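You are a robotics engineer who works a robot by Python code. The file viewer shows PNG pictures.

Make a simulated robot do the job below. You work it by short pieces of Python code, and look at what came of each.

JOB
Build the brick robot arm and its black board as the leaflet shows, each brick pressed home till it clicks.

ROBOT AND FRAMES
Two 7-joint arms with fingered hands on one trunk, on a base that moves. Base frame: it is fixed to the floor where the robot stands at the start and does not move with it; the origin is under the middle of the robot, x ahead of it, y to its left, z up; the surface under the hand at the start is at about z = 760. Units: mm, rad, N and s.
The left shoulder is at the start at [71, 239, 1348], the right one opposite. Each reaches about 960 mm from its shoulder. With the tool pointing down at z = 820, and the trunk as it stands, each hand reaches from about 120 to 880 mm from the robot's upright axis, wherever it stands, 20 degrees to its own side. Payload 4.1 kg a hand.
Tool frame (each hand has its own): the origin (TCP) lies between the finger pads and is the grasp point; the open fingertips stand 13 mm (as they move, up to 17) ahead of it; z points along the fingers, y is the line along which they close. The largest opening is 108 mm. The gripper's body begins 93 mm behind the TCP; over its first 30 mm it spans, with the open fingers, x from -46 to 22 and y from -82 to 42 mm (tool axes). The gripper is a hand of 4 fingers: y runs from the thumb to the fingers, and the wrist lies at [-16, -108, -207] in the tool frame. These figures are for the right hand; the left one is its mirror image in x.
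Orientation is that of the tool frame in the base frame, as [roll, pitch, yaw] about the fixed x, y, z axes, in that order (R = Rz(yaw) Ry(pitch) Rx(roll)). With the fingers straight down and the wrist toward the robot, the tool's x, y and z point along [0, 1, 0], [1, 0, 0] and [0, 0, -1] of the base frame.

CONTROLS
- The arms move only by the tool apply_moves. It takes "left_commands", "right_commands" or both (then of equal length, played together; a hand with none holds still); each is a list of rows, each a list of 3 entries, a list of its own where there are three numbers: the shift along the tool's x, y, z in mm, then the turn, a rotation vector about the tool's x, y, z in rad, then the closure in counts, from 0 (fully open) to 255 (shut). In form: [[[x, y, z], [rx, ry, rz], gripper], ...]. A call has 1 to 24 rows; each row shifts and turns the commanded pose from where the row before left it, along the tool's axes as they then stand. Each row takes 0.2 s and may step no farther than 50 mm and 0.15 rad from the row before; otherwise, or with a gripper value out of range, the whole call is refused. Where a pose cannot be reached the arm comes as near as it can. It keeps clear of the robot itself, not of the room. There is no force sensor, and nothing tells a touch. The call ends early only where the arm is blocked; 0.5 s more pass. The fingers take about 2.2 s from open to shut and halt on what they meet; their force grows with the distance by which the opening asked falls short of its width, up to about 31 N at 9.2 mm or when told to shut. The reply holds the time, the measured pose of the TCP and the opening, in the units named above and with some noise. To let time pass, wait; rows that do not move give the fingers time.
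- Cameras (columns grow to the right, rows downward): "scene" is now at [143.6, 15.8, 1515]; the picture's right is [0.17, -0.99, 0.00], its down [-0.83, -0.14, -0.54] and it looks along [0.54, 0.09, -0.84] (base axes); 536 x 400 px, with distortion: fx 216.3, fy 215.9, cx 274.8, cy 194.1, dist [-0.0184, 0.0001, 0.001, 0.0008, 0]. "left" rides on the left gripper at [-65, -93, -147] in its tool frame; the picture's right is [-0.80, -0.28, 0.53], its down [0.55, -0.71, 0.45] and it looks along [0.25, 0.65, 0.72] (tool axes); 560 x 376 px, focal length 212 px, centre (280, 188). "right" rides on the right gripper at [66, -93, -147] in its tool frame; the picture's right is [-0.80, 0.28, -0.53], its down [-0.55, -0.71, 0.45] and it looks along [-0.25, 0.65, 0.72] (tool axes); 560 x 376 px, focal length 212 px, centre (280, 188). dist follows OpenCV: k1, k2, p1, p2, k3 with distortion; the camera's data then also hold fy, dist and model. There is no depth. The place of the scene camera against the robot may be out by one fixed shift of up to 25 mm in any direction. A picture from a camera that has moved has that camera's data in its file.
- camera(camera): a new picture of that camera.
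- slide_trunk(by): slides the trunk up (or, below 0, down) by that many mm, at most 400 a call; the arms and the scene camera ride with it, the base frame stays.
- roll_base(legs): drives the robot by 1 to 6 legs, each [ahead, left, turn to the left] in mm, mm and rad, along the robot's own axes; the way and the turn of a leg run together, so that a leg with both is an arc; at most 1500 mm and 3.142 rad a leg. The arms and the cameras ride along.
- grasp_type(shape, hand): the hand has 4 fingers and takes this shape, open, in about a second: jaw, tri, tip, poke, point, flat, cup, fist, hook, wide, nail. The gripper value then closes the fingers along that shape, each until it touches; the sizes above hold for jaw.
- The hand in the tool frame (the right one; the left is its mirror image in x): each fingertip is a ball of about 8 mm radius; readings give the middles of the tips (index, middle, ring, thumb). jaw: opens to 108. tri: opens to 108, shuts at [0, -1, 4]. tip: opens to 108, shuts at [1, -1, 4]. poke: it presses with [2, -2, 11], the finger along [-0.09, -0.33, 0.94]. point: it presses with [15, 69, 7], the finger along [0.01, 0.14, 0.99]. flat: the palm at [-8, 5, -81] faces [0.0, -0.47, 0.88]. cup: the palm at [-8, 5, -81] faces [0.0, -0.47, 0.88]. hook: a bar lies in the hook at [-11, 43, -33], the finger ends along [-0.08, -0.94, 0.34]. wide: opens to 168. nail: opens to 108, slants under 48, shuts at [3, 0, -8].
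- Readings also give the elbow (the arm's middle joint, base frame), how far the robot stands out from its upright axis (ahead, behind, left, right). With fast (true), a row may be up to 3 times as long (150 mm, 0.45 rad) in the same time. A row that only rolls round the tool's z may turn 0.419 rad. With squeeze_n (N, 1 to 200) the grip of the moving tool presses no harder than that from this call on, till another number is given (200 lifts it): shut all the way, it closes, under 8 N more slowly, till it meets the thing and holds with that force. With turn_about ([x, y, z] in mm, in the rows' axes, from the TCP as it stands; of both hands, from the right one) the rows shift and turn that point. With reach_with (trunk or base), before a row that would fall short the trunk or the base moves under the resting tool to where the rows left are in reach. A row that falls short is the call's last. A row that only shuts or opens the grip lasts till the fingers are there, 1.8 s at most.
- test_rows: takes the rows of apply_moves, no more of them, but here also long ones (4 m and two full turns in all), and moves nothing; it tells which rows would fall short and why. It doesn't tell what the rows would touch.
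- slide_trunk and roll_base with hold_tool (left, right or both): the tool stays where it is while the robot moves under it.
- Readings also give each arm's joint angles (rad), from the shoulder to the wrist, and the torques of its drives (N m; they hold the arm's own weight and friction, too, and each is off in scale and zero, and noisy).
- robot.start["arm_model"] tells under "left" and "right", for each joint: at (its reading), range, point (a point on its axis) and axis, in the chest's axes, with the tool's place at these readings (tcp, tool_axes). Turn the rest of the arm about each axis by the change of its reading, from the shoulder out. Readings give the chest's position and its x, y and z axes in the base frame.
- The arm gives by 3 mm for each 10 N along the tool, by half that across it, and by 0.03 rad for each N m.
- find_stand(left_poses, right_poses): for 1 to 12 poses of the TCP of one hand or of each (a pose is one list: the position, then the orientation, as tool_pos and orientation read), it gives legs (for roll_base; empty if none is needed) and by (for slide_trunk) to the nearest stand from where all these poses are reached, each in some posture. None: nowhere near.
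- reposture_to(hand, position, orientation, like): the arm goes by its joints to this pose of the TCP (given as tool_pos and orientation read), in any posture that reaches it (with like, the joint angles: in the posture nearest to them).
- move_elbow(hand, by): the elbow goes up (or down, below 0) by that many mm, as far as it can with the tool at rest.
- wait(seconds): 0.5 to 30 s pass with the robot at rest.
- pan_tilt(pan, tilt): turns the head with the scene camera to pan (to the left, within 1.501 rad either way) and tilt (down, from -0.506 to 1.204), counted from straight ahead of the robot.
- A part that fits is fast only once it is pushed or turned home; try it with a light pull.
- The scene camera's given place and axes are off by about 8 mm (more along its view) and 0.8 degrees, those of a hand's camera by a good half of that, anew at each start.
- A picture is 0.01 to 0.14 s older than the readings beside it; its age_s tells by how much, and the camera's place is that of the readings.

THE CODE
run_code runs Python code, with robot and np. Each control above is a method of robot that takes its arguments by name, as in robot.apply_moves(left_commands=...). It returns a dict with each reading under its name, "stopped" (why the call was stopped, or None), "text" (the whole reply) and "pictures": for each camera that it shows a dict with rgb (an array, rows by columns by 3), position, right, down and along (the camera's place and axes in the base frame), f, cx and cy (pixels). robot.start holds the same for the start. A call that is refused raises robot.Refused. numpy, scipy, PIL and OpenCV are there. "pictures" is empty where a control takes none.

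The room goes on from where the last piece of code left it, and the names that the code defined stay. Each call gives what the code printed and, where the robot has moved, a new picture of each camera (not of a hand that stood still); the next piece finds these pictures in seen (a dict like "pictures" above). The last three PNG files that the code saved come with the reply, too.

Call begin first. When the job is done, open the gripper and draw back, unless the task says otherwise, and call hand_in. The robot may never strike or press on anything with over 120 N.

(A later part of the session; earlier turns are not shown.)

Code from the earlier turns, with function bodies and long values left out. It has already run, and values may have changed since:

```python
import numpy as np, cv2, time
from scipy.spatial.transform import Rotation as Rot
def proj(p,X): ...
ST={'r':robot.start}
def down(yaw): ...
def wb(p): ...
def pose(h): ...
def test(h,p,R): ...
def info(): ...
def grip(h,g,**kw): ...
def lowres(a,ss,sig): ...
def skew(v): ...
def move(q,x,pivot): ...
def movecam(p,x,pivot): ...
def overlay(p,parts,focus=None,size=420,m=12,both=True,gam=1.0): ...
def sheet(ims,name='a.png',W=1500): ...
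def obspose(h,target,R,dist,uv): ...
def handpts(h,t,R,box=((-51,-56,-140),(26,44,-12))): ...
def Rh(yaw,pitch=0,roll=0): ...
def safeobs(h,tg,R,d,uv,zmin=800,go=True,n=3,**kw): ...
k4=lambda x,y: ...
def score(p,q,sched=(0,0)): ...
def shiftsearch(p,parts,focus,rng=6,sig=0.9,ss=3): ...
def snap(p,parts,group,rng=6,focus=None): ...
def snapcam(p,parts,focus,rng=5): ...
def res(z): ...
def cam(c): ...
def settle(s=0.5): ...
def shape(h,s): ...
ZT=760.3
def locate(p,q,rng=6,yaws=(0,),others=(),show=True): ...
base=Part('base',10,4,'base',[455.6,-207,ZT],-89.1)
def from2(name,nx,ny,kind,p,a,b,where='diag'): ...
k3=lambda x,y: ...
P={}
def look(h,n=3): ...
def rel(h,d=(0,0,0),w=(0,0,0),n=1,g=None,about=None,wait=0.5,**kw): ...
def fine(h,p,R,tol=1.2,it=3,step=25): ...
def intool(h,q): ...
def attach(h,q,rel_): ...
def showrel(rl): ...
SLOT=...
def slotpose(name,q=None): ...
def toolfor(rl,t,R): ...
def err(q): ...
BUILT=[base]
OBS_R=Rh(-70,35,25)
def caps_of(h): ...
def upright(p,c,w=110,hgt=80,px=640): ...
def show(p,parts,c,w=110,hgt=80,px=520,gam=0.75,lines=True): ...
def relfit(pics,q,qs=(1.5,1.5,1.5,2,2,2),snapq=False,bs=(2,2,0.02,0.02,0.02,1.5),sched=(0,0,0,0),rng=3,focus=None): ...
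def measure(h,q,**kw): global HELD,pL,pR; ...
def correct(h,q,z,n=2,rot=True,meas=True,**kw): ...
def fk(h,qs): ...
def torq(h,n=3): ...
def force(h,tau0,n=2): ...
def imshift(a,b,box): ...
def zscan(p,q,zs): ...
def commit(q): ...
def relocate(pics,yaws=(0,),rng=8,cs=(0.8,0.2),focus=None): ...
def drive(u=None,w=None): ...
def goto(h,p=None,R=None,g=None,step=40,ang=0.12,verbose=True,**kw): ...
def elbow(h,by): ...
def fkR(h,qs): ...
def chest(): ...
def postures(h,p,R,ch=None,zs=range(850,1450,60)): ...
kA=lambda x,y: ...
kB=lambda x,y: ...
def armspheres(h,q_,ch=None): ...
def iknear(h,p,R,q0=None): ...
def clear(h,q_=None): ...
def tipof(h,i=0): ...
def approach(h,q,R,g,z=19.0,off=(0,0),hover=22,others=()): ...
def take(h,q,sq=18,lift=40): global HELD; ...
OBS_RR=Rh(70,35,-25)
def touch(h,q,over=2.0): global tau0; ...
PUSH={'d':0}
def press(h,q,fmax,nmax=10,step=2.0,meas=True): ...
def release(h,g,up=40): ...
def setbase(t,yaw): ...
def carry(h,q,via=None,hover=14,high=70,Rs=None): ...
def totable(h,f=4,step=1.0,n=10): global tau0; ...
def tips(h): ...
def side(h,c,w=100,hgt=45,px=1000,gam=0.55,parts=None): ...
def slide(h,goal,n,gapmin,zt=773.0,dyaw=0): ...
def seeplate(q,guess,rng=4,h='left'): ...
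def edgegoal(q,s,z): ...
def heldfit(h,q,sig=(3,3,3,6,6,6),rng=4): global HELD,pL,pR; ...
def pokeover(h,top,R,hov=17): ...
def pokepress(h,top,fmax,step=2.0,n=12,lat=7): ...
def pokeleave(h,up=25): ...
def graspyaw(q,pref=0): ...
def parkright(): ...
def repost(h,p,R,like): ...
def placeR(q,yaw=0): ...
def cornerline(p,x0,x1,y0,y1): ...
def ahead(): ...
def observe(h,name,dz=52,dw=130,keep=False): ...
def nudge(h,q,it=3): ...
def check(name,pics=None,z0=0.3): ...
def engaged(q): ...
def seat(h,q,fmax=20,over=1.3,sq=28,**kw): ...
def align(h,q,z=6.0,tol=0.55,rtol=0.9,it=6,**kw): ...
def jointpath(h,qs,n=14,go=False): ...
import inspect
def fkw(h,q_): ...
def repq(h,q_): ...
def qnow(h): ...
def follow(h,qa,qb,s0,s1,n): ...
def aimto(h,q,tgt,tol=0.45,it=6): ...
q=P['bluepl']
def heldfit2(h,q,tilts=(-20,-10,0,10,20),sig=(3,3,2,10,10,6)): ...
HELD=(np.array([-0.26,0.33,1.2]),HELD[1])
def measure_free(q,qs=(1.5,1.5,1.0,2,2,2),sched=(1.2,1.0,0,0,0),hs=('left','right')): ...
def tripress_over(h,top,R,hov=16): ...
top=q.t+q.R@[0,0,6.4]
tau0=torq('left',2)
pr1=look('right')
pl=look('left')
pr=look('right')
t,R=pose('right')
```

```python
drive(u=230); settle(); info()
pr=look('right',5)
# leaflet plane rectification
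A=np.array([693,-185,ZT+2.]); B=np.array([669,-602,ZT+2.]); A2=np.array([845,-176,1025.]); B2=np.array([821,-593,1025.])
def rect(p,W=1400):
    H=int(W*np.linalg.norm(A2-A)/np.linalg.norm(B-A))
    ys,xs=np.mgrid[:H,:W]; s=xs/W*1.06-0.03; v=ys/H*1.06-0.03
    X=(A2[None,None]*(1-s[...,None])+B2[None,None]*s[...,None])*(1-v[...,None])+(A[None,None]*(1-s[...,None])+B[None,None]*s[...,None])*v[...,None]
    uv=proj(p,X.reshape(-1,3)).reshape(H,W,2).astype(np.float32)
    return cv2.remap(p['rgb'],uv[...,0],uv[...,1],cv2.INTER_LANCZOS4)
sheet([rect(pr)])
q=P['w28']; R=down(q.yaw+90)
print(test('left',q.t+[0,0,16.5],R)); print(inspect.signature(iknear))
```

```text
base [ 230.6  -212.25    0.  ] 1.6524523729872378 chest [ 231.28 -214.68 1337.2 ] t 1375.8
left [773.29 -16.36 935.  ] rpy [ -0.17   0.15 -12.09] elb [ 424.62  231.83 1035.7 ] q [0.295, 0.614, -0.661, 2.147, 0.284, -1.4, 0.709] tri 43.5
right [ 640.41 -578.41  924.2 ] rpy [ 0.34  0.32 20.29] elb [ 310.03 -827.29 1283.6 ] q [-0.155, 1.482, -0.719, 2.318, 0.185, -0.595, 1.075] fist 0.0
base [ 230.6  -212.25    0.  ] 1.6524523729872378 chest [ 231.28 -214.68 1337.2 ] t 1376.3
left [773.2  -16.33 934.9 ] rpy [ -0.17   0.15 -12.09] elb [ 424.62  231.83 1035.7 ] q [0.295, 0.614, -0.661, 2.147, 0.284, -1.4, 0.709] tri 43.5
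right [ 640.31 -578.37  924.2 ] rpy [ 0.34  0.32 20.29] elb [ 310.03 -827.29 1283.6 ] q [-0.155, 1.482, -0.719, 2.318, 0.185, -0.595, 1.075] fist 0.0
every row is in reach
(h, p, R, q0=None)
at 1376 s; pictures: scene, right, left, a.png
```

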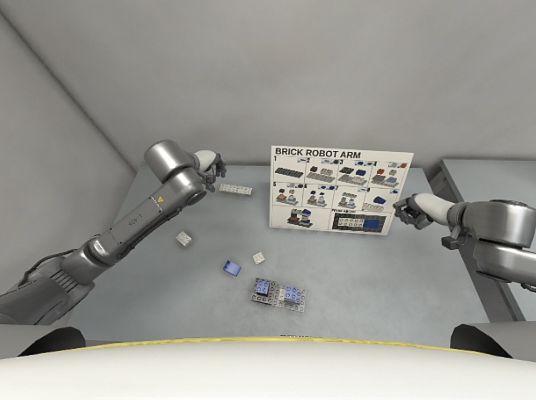

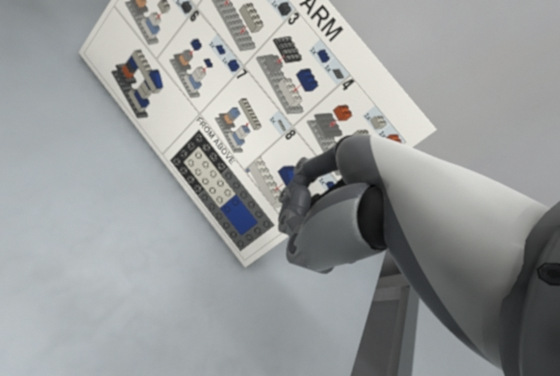

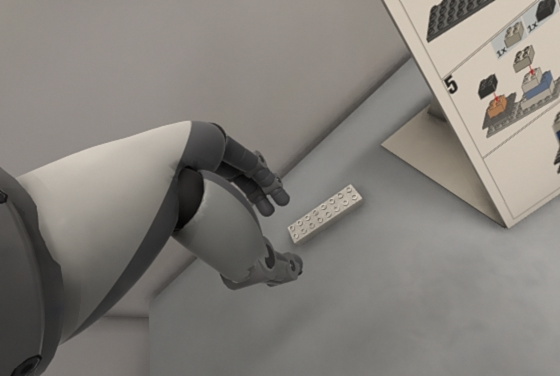

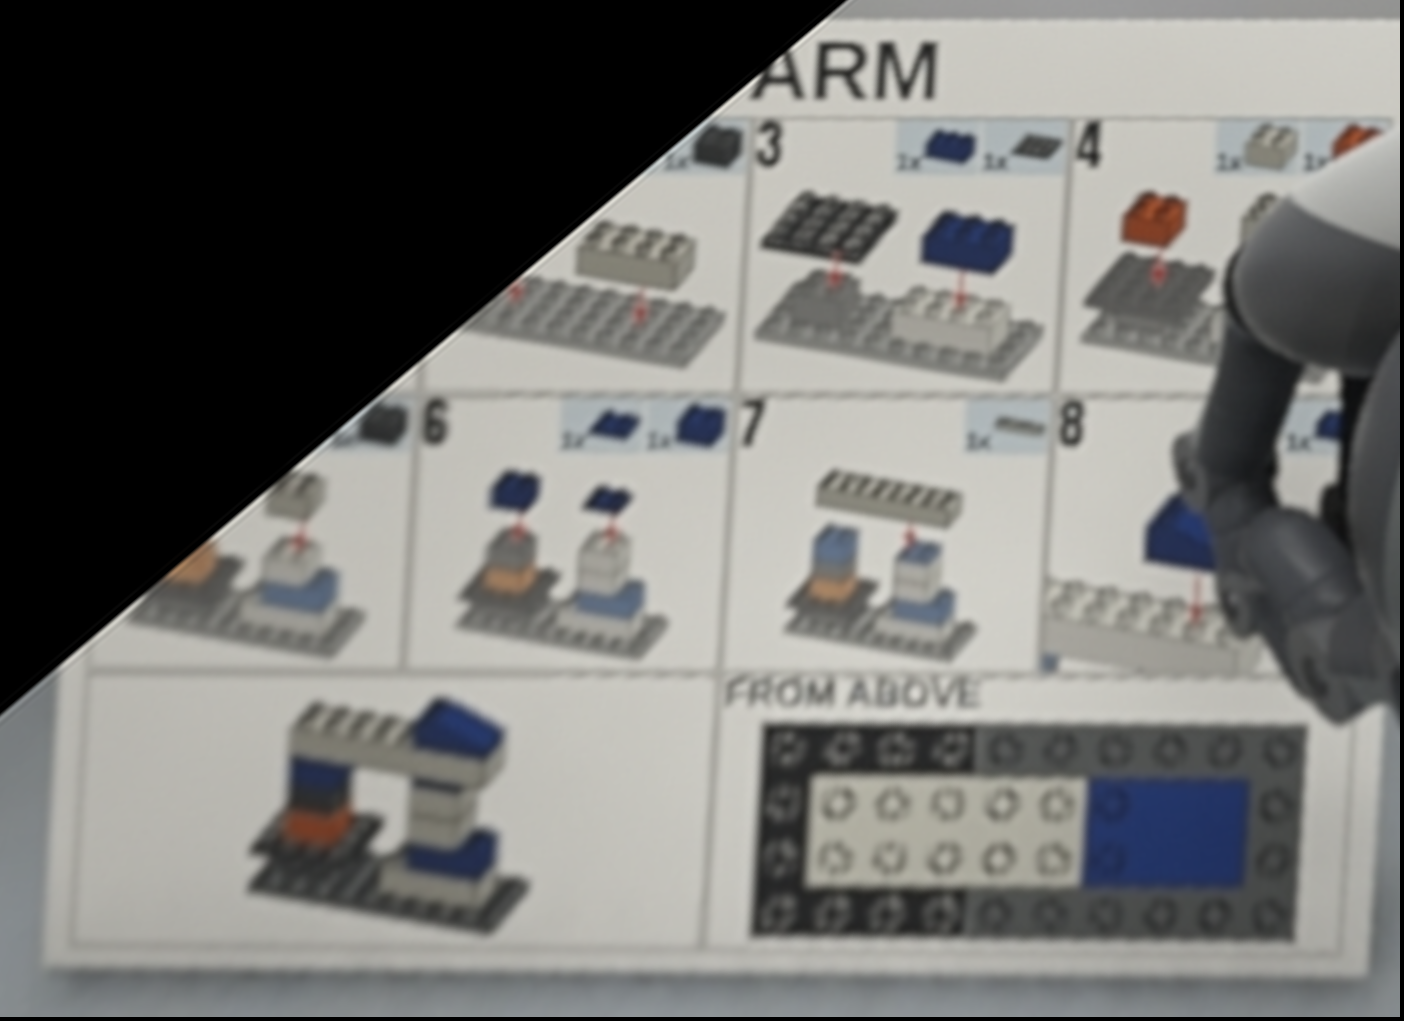

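```python
gp=q.t+q.R@[-7,0,0]
r_=iknear('left',gp+[0,0,16.5],R); print(r_)
try: print(clear('left',r_ if isinstance(r_,np.ndarray) else r_[0]))
except Exception as e: print(e)
grip('left',132,squeeze_n=20)
goto('left',gp+[0,0,110],R); goto('left',gp+[0,0,50],R); settle(); clear('left')
p=look('left'); locate(p,q,rng=8,yaws=(-2,0,2)); info()
sheet([show(p,[q],q.t,w=180,hgt=130,px=700,gam=0.6)])
```

```text
(array([ 0.36,  0.41, -0.75,  1.5 ,  0.15, -0.96,  0.7 ]), np.float64(0.0034928325383134506))
leaflet 80 cam | back wall 90 palm | side wall 251 elbow | table 55 palm
left at [852.92 -33.4  869.8 ] err [-0.67  3.06 -0.46] rot [ 1.  0. -4.] gap 49.9
left at [856.24 -41.   813.4 ] err [ 2.65 -4.53  3.14] rot [4. 1. 6.] gap 49.9
w28: 852.27 -43.11 760.95 yaw -98.90 tilt -0.0,-0.1 score 0.83 [np.float64(5.85)] last [ 0.    0.   -0.01]
base [ 230.6  -212.25    0.  ] 1.6524523729872378 chest [ 232.42 -214.42 1338.3 ] t 1379.5
left [856.24 -41.   813.  ] rpy [ 0.23 -0.03 -8.48] elb [ 456.38  160.   1015.2 ] q [0.367, 0.424, -0.73, 1.618, 0.155, -1.075, 0.703] tri 49.9
right [ 640.41 -578.41  924.2 ] rpy [ 0.34  0.32 20.29] elb [ 310.03 -827.29 1283.6 ] q [-0.155, 1.482, -0.719, 2.318, 0.185, -0.597, 1.075] fist 0.0
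at 1379 s; pictures: scene, left, a.png
```

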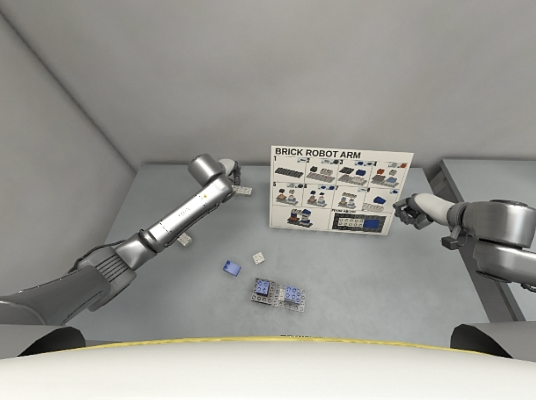

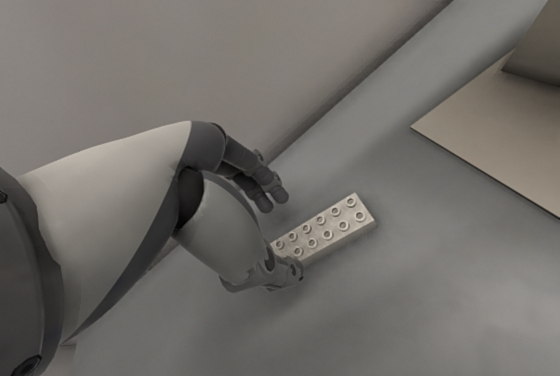

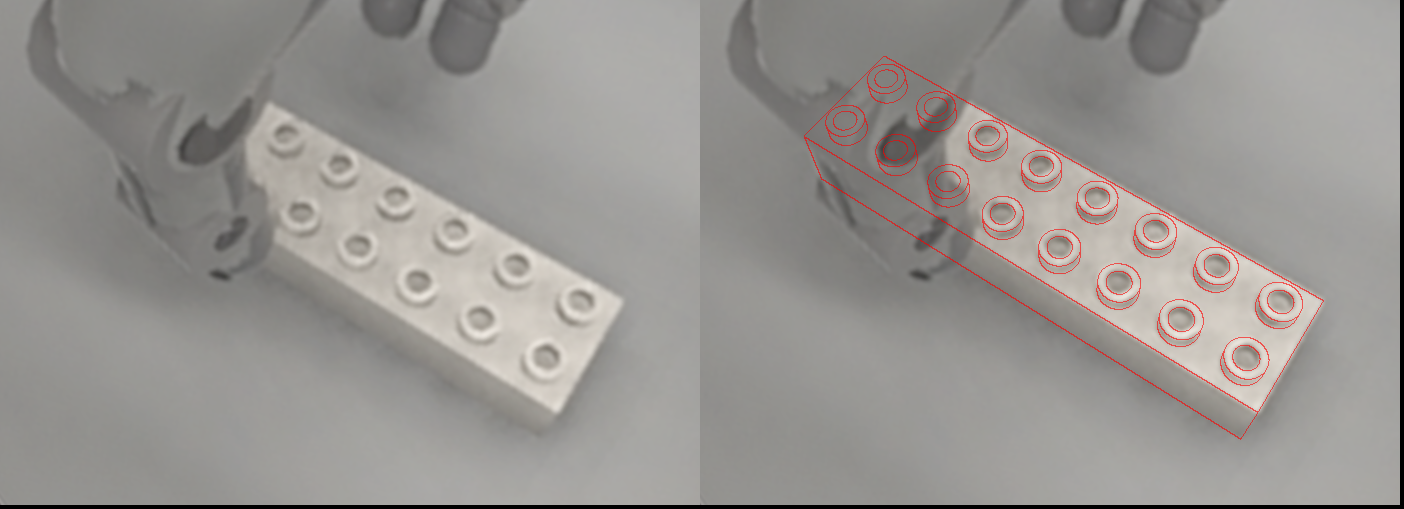

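```python
q.t[2]=ZT; R=down(q.yaw+90); gp=q.t+q.R@[-7,0,0]+R@[0,1.5,0]
fine('left',gp+[0,0,36],R,tol=1.0,step=15)
fine('left',gp+[0,0,17],R,tol=1.0,step=10)
take('left',q,18,40); print(HELD); info()
p=look('left'); sheet([show(p,[q],q.t,w=180,hgt=130,px=700,gam=0.6)])
```

```text
left fine 3 err [-0.11  0.13 -0.4 ] [-0.16  0.06 -0.09]
left fine 1 err [-0.84  0.15 -0.7 ] [-0.16  0.06 -0.09]
gap 24.2 [[-10.2, 20.9, 5.2], [10.2, 19.7, 4.0], [25.9, -6.1, -70.5], [1.0, -22.1, 2.5]]
gap 24.2
(array([-0.66, -0.77,  0.  ]), np.float64(0.7460518305023981))
w28: 851.48 -43.85 802.07 yaw -99.96 tilt 0.9,0.3 [np.float64(4.38)] in tool [-7.57 -1.04 15.25] rot [ -0.46   0.95 -90.97]
(array([-7.57, -1.04, 15.25]), array([[-1.  , -0.02, -0.02],
       [-0.02,  1.  ,  0.01],
       [ 0.02,  0.01, -1.  ]]))
base [ 230.6  -212.25    0.  ] 1.6524523729872378 chest [ 232.45 -214.32 1338.6 ] t 1389.1
left [853.71 -36.5  817.3 ] rpy [-0.17  0.03 -8.99] elb [ 456.15  169.01 1015.5 ] q [0.367, 0.443, -0.726, 1.639, 0.178, -1.079, 0.695] tri 24.2
right [ 640.31 -578.37  924.2 ] rpy [ 0.34  0.32 20.29] elb [ 310.03 -827.29 1283.6 ] q [-0.155, 1.482, -0.719, 2.318, 0.183, -0.597, 1.075] fist 0.0
at 1389 s; pictures: scene, left, a.png
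```

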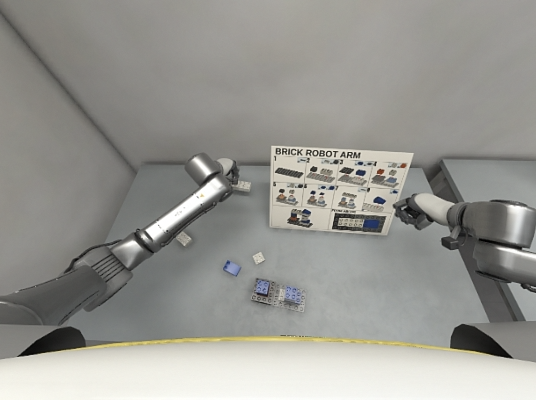

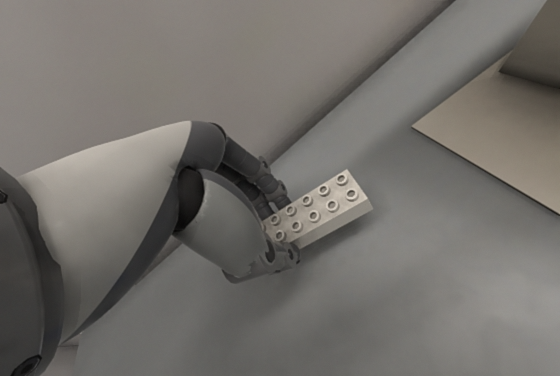

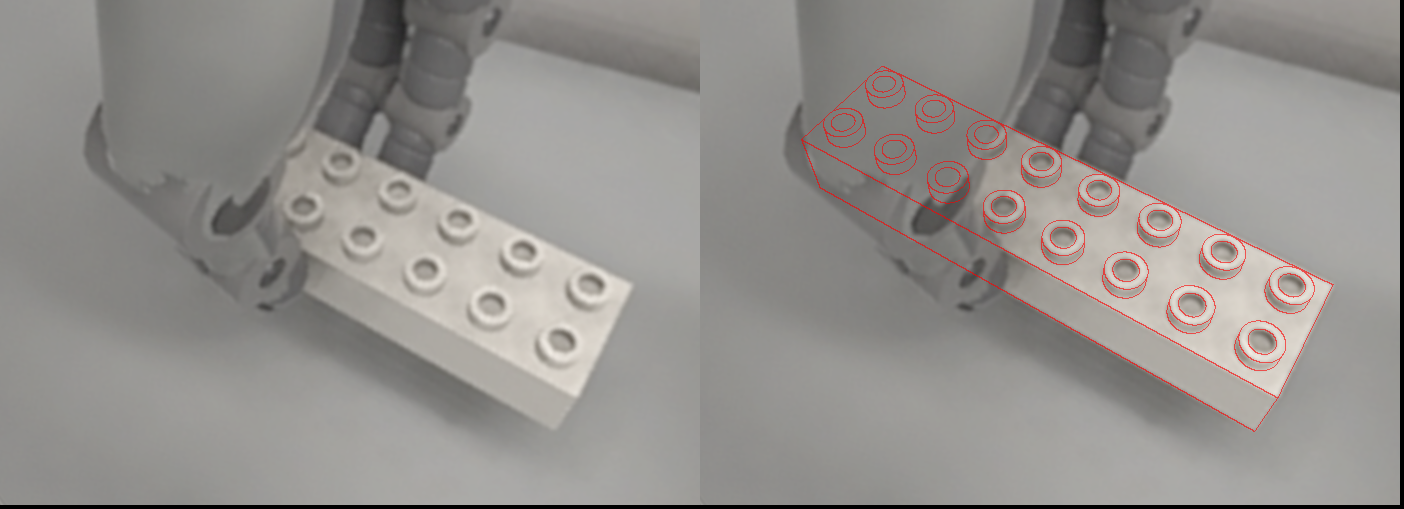

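```python
t,R=pose('left'); goto('left',np.array([760,0,ZT+90]),R,step=30)
drive(u=0); settle()
observe('right','bluepl',dz=56,dw=145); info()
t,R=pose('left'); goto('left',np.array([490,-60,ZT+160]),R,step=30); settle()
attach('left',q,HELD)
pl=look('left'); pr=look('right')
relocate([pl,pr],yaws=(-2,0,2),rng=10)
sheet([show(pl,BUILT+[q],base.t+[0,0,45],w=220,hgt=170,px=700,gam=0.6),show(pr,BUILT+[q],base.t+[0,0,45],w=220,hgt=150,px=700,gam=0.6)])
```

```text
left at [759.87  -1.69 850.7 ] err [-0.13 -1.69  0.4 ] rot [-0. -2.  2.] gap 24.5
base [  -0.15 -217.6     0.  ] 1.365973475421825 chest [  -1.16 -213.6  1337.5 ] t 1393.5
left [527.57  -3.39 850.5 ] rpy [-0.17  0.09 -9.22] elb [ 147.39  222.23 1016.8 ] q [0.164, 0.583, -0.698, 2.0, 0.14, -1.197, 0.724] tri 23.5
right [ 406.11 -579.46  924.9 ] rpy [ 0.34  0.15 20.  ] elb [  76.53 -829.13 1285.3 ] q [-0.154, 1.48, -0.721, 2.316, 0.185, -0.595, 1.073] fist 0.0
right leaflet 207 palm | back wall 447 palm | side wall 870 palm | table 136 fore [0.079, 0.897, -0.768, 1.782, -0.209, 0.168, 0.517]
base [  -0.15 -217.6     0.  ] 1.365973475421825 chest [  -0.38 -212.8  1337.7 ] t 1398.6
left [527.09  -1.98 850.8 ] rpy [-0.17  0.09 -9.22] elb [ 141.5   222.25 1017.6 ] q [0.164, 0.583, -0.696, 2.0, 0.14, -1.199, 0.724] tri 23.5
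right [ 548.47 -402.8   897.3 ] rpy [-24.76 -35.04  69.72] elb [ 130.49 -730.69 1083.8 ] q [0.079, 0.897, -0.768, 1.782, -0.209, 0.168, 0.517] fist 0.0
left at [491.48 -61.07 920.  ] err [ 1.48 -1.07 -0.3 ] rot [ 0. -4.  4.] gap 23.6
score 0.56 0 [-1.37 -0.28  0.  ] base: 467.69 -222.50 760.39 yaw -100.24 tilt 0.1,0.2 [3.31, 2.35] 0.02
at 1400 s; pictures: scene, right, left, a.png
```

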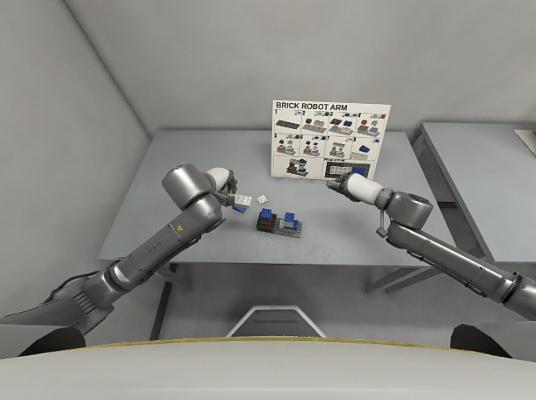

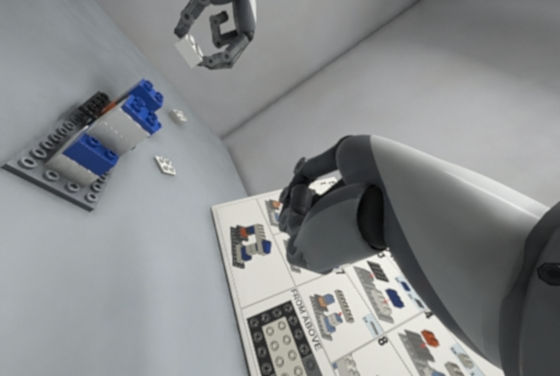

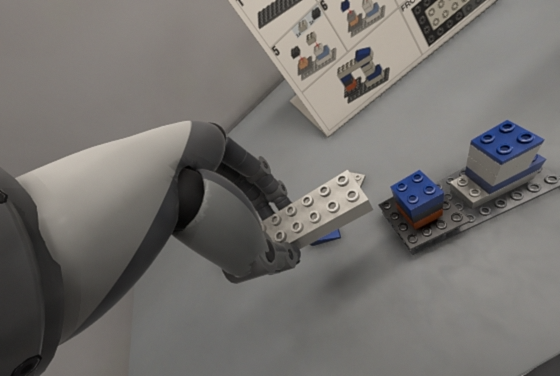

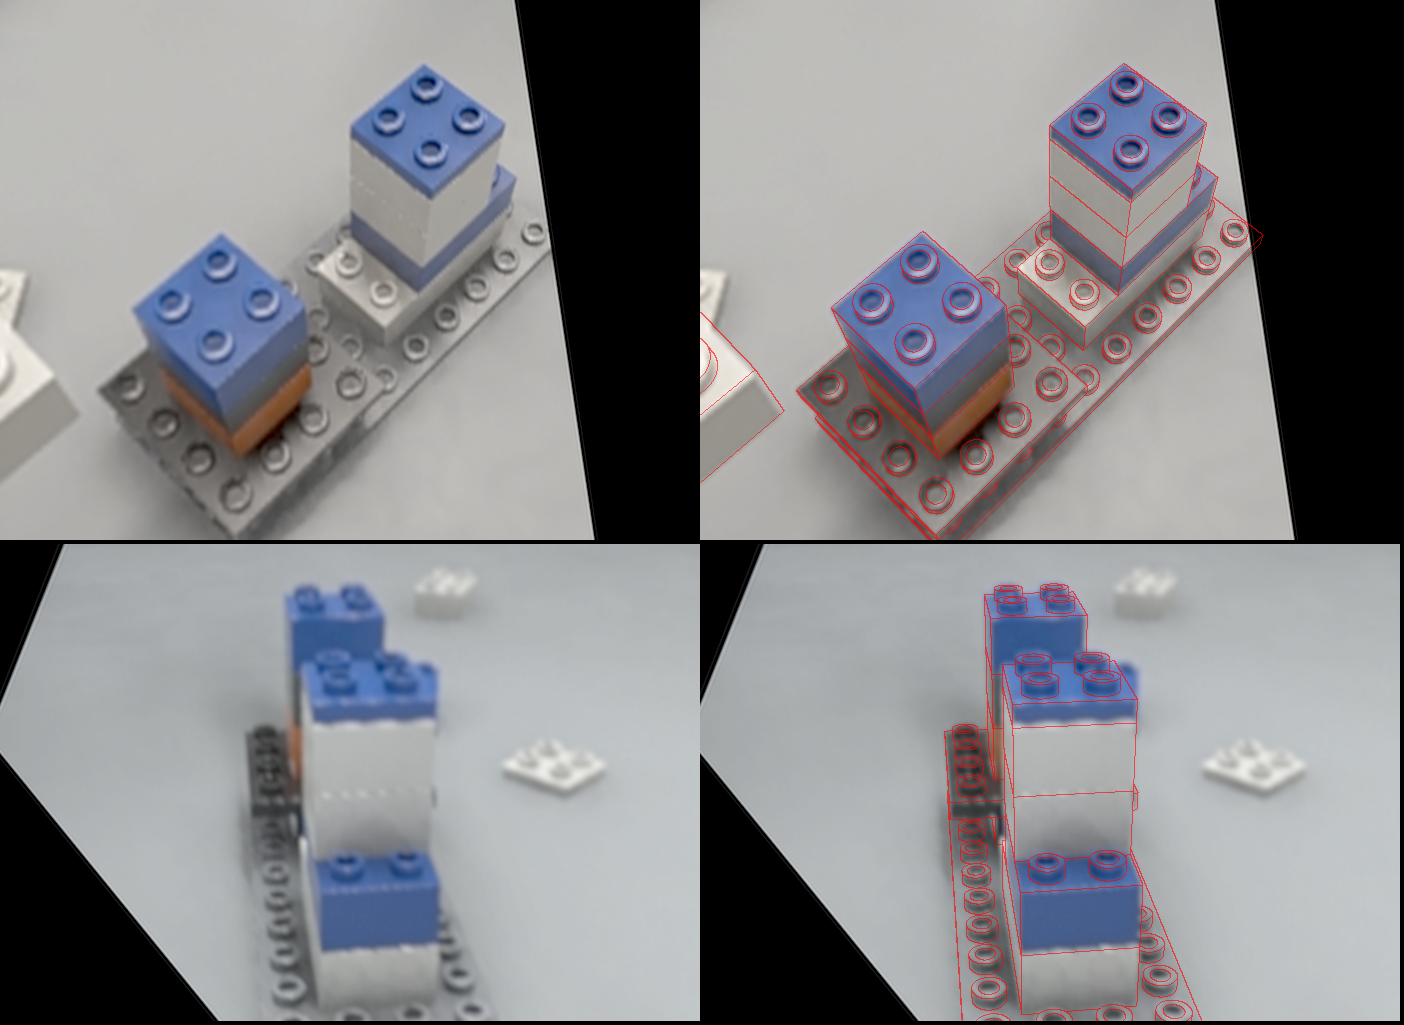

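```python
Rs=placeR(q); print(Rot.from_matrix(Rs).as_euler('xyz',degrees=True), SLOT['w28'])
ts=slotpose('w28',q)[0]
tt,RR=toolfor(HELD,ts+[0,0,45],Rs); goto('left',tt,RR,step=25)
tt,RR=toolfor(HELD,ts+[0,0,14],Rs); fine('left',tt,RR,step=12)
attach('left',q,HELD)
o=measure('left',q,qs=(3,3,3,3,3,3),sched=(1.8,1.3,1.0,0,0,0)); o=measure('left',q); info()
pl=look('left'); pr=look('right')
for p in (pl,pr): snapcam(p,BUILT+[q],[b.name for b in BUILT+[q]],3)
sheet([show(pl,BUILT+[q],q.t+[0,-15,-20],w=170,hgt=130,px=700,gam=0.6),show(pr,BUILT+[q],q.t+[0,-30,-10],w=130,hgt=100,px=700,gam=0.7)])
```

```text
[  -0.21    0.04 -100.24] (0, 89.6)
left at [ 466.88 -214.79  910.2 ] err [-3.34  0.28  0.08] rot [ 3. -3.  5.] gap 23.6
left fine 3 err [ 2.03  0.32 -1.72] [ 0.22 -0.06  0.12]
w28 err [ 0.17  1.37 11.26] rot [0.84 0.13 0.82] rms [2.19, 2.8] last 0.02 | base [ 468.97 -222.7 ] -100.34
w28 err [ 0.15  1.36 11.27] rot [0.84 0.11 0.81] rms [2.12, 2.97] last 0.02 | base [ 469.   -222.65] -100.27
base [  -0.15 -217.6     0.  ] 1.365973475421825 chest [  -0.34 -213.34 1338.  ] t 1406.3
left [ 472.25 -214.74  877.4 ] rpy [-0.69 -0.26 -9.16] elb [181.61  84.52 979.4 ] q [0.279, 0.23, -1.031, 1.974, -0.171, -1.511, 0.963] tri 24.3
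right [ 548.47 -402.8   897.1 ] rpy [-24.76 -35.04  69.72] elb [ 128.36 -732.73 1082.9 ] q [0.079, 0.895, -0.77, 1.782, -0.209, 0.166, 0.515] fist 0.0
at 1406 s; pictures: scene, left, a.png
```

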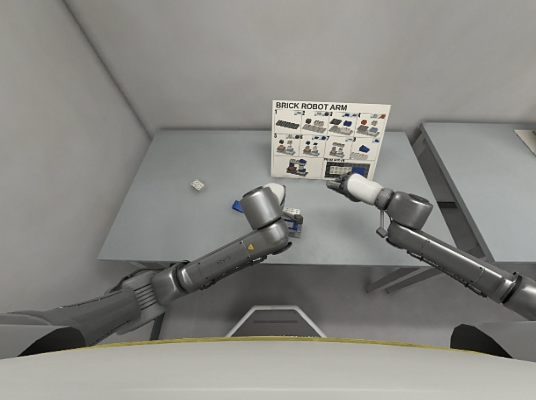

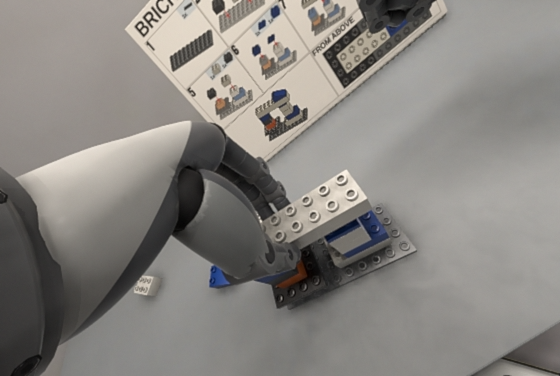

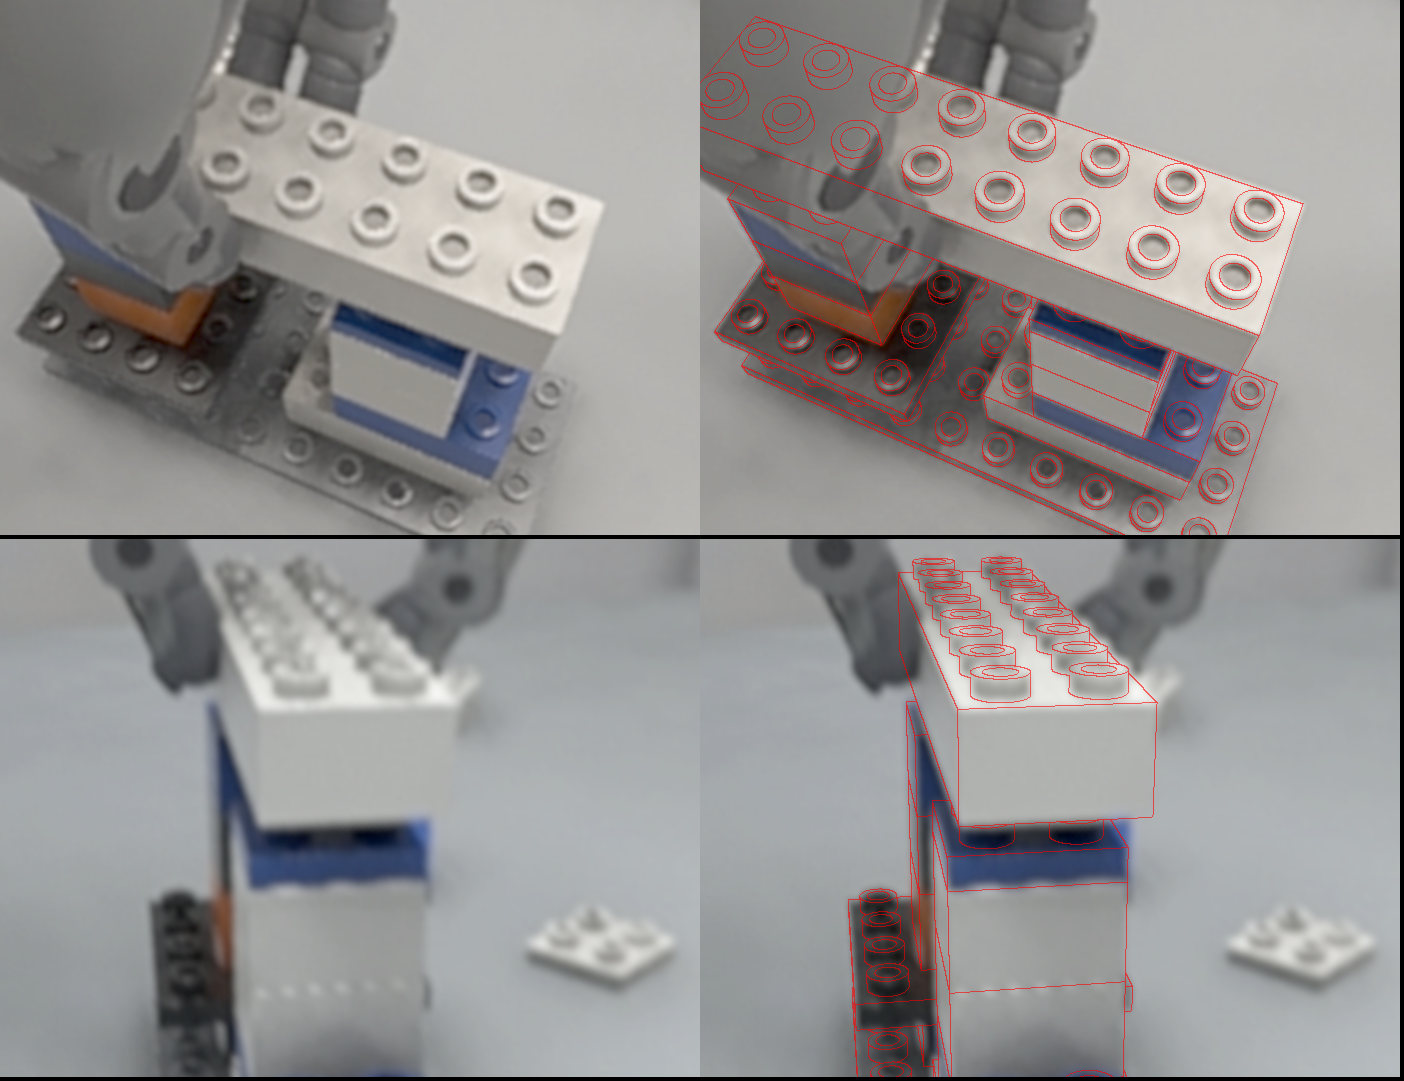

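```python
def aimto(h,q,tgt,tol=0.45,it=6,rtol=0.8,rot=True):
    for i in range(it):
        e,w=err(q); d=np.array(tgt)-e
        if np.abs(d[:2]).max()<tol and abs(d[2])<0.9 and (not rot or np.abs(w).max()<rtol): return True
        rel(h,d=d,w=-w*0.8*(1 if rot else 0),about=q.t.copy()); measure(h,q)
    return False
def ends(q):
    ts,Rs=slotpose(q.name,q); return [(Rs.T@((q.t+q.R@[x,0,0])-(ts+Rs@[x,0,0]))).round(2) for x in(-48,32)]
print(aimto('left',q,(0,0,7.0),tol=0.6,rtol=0.4,it=5))
print(aimto('left',q,(0,0,5.4),tol=0.45,rtol=0.45,it=6)); print(ends(q))
touch('left',q,1.5); print(engaged(q),ends(q))
```

```text
w28 err [0.54 0.75 9.56] rot [-0.4  -0.51  0.41] rms [2.24, 4.57] last 0.21 | base [ 470.18 -222.45] -100.49
w28 err [-0.63 -0.84  8.26] rot [-2.63  1.11 -1.  ] rms [2.32, 6.01] last 0.41 | base [ 470.4  -222.05] -100.29
w28 err [-0.02  0.59  6.84] rot [-1.81 -0.55 -0.33] rms [2.4, 4.26] last 0.33 | base [ 471.23 -224.3 ] -100.21
w28 err [-0.33  0.04  4.87] rot [ 0.54  0.2  -0.21] rms [2.15, 3.21] last 0.62 | base [ 471.12 -223.98] -100.7
w28 err [-0.04  0.03  5.65] rot [ 2.91 -0.46 -0.02] rms [2.14, 3.17] last 0.17 | base [ 471.15 -223.45] -100.66
False
w28 err [ 0.04 -0.44  5.35] rot [ 0.99 -0.03  0.01] rms [2.13, 3.16] last 0.01 | base [ 470.58 -223.28] -100.27
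w28 err [-0.16  0.32  5.58] rot [0.57 0.03 0.01] rms [2.12, 3.19] last 0.06 | base [ 470.78 -223.83] -100.31
w28 err [-0.18  0.24  4.76] rot [0.18 0.16 0.02] rms [2.0, 3.34] last 0.01 | base [ 470.89 -223.15] -100.31
True
[array([-0.21, -0.26,  4.88]), array([-0.21, -0.23,  4.67])]
F [-1.1   0.59 -2.49]
w28 err [-0.14  0.16  3.67] rot [0.34 0.11 0.26] rms [2.19, 3.47] last 0.02 | base [ 471.03 -223.28] -100.54
True [array([-0.13, -0.4 ,  3.94]), array([-0.14, -0.04,  3.49])]
at 1419 s; pictures: scene, left
```

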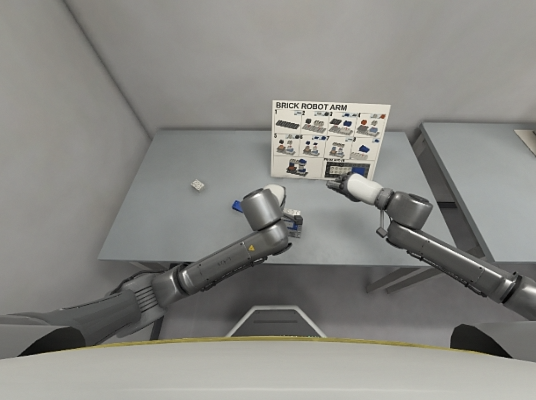

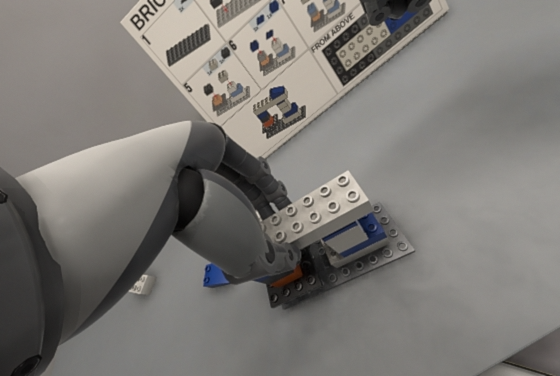

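```python
grip('left',255,squeeze_n=31)
press('left',q,9,meas=False); measure('left',q); print(ends(q))
pl=look('left'); pr=look('right')
for p in (pl,pr): snapcam(p,BUILT+[q],[b.name for b in BUILT+[q]],3)
sheet([show(pl,BUILT+[q],q.t+[0,-15,-20],w=170,hgt=130,px=700,gam=0.6),show(pr,BUILT+[q],q.t+[0,-30,-0],w=100,hgt=80,px=700,gam=0.7)])
```

```text
0 F [-0.49 -0.77 -7.06] dz -1.7 21.7 [4.5, 2.6, 2.7]
1 F [-0.12 -0.42 -8.79] dz -2.0 21.5 [3.9, 2.9, 2.7]
2 F [  0.82  -1.35 -11.82] dz -0.1 21.4 [3.9, 3.1, 2.7]
w28 err [-0.2   0.13  3.29] rot [ 0.19 -0.27  0.33] rms [2.53, 3.27] last 0.04 | base [ 471.72 -223.33] -102.05
[array([-0.08, -0.51,  3.49]), array([-0.08, -0.05,  3.16])]
at 1425 s; pictures: scene, a.png
```

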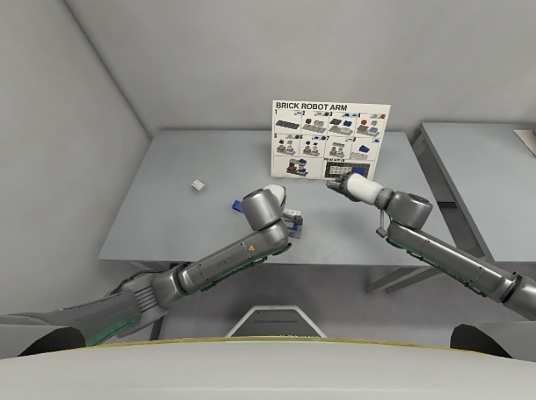

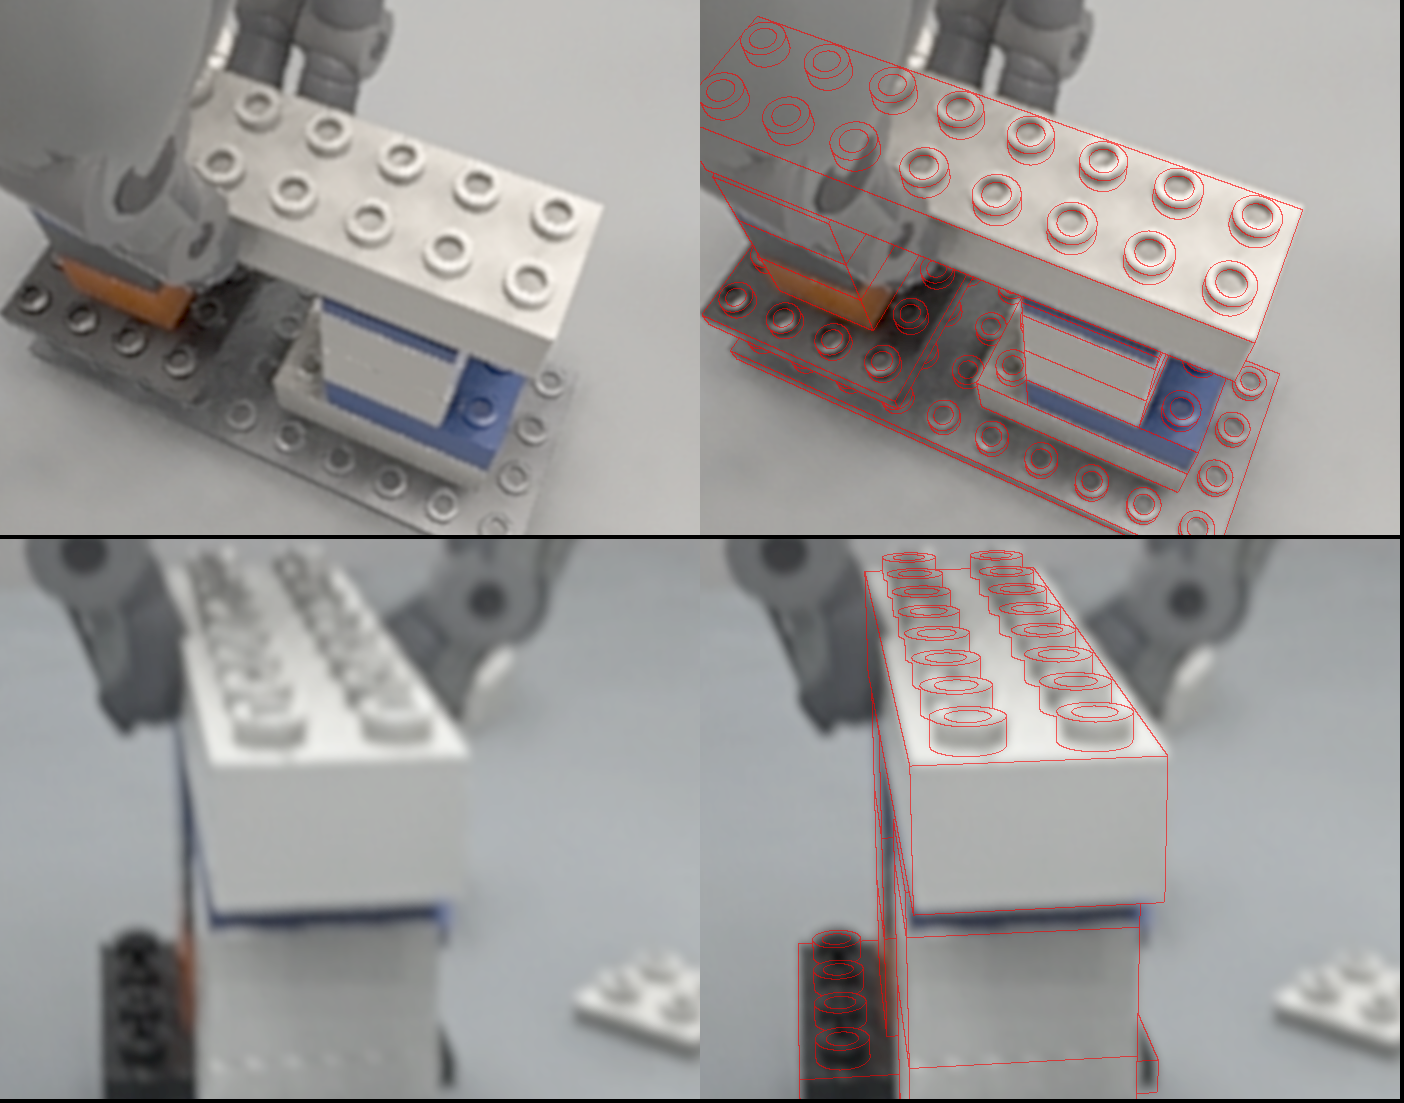

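```python
press('left',q,25,nmax=9); print(ends(q))
pl=look('left'); pr=look('right')
for p in (pl,pr): snapcam(p,BUILT+[q],[b.name for b in BUILT+[q]],3)
sheet([show(pl,BUILT+[q],q.t+[0,-15,-20],w=170,hgt=130,px=700,gam=0.6),show(pr,BUILT+[q],q.t+[0,-30,-0],w=100,hgt=80,px=700,gam=0.7)])
```

```text
0 F [  2.29  -2.61 -17.38] dz -1.9 21.5 [3.9, 2.7, 2.7]
1 F [  2.32  -1.51 -20.78] dz -2.1 21.5 [3.9, 2.7, 2.7]
2 F [  1.71  -1.51 -19.42] dz -3.1 21.6 [3.9, 2.7, 2.7]
3 F [  1.64  -0.97 -20.78] dz -4.0 21.8 [3.9, 2.7, 2.7]
4 F [  3.14  -2.16 -24.88] dz -4.3 22.2 [3.9, 2.7, 2.7]
5 F [  3.22  -2.46 -29.1 ] dz -6.6 22.3 [3.9, 2.7, 2.7]
zscan [16.63 16.59 18.69 21.37 22.21]
w28 err [-0.16  0.34  0.47] rot [ 0.13 -0.17  0.34] rms [2.31, 3.29] last 0.05 | base [ 471.72 -224.1 ] -101.79
in tool [-6.48  1.25 12.24] rot [ -0.94   1.82 -92.66]
[array([-0.3 , -0.51,  0.6 ]), array([-0.3 , -0.04,  0.39])]
at 1435 s; pictures: scene, left, a.png
```

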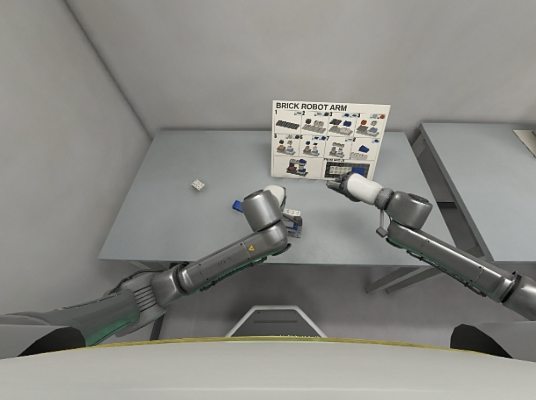

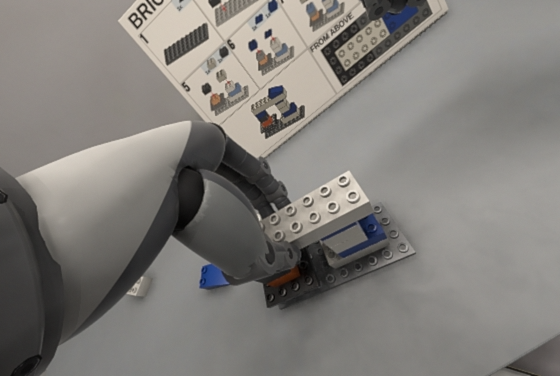

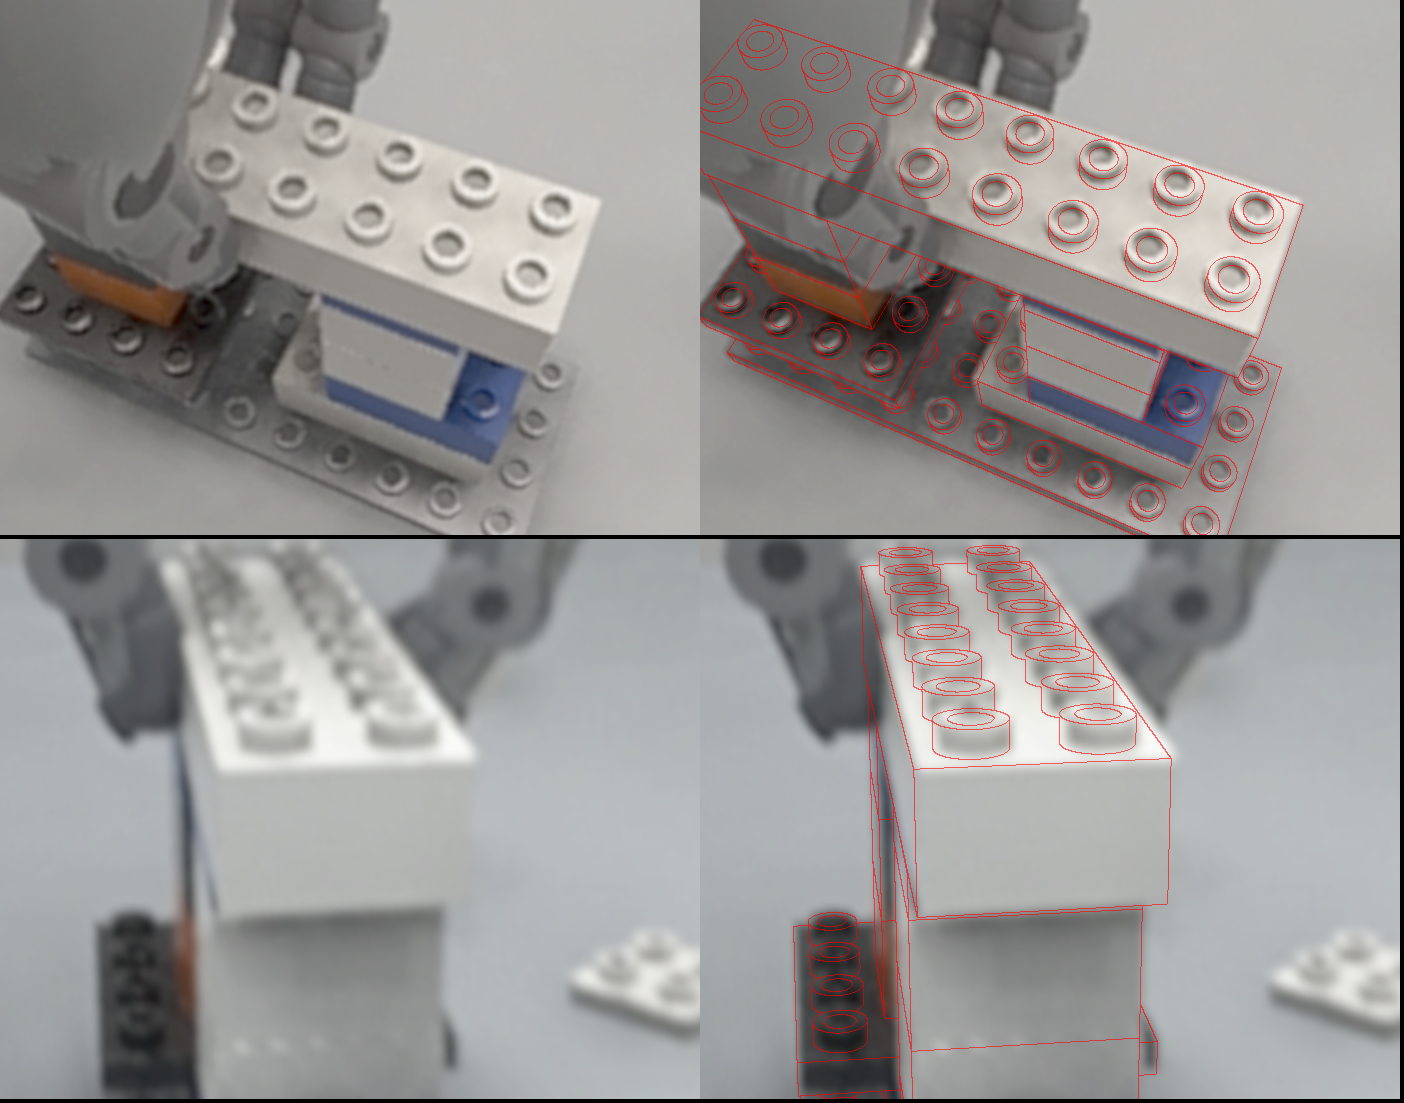

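```python
release('left',150); commit(q)
pl=look('left'); pr=look('right'); relocate([pl,pr],yaws=(-2,0,2),rng=6); check('w28'); info()
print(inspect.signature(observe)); print(OBS_R, OBS_RR)
sheet([show(pl,BUILT,base.t+[0,0,55],w=220,hgt=170,px=700,gam=0.6),show(pr,BUILT,base.t+[0,0,55],w=180,hgt=170,px=700,gam=0.7)])
```

```text
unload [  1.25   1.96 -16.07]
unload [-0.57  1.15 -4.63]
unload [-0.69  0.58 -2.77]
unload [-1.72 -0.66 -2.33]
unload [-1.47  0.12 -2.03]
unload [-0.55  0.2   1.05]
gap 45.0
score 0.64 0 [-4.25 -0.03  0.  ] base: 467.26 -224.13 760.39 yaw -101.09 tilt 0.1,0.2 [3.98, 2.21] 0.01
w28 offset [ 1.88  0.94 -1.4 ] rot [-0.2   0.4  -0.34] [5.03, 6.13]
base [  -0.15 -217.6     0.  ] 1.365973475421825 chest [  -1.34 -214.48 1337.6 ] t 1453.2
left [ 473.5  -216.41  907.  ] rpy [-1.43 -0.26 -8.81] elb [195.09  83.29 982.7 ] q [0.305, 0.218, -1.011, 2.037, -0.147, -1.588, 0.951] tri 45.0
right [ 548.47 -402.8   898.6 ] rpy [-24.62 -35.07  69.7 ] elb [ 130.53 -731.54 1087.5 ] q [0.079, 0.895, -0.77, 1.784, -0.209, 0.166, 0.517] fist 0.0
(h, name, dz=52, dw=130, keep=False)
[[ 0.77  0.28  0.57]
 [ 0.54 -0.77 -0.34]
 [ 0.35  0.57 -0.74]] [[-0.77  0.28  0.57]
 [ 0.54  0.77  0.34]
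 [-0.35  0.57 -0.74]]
at 1453 s; pictures: scene, left, a.png
```

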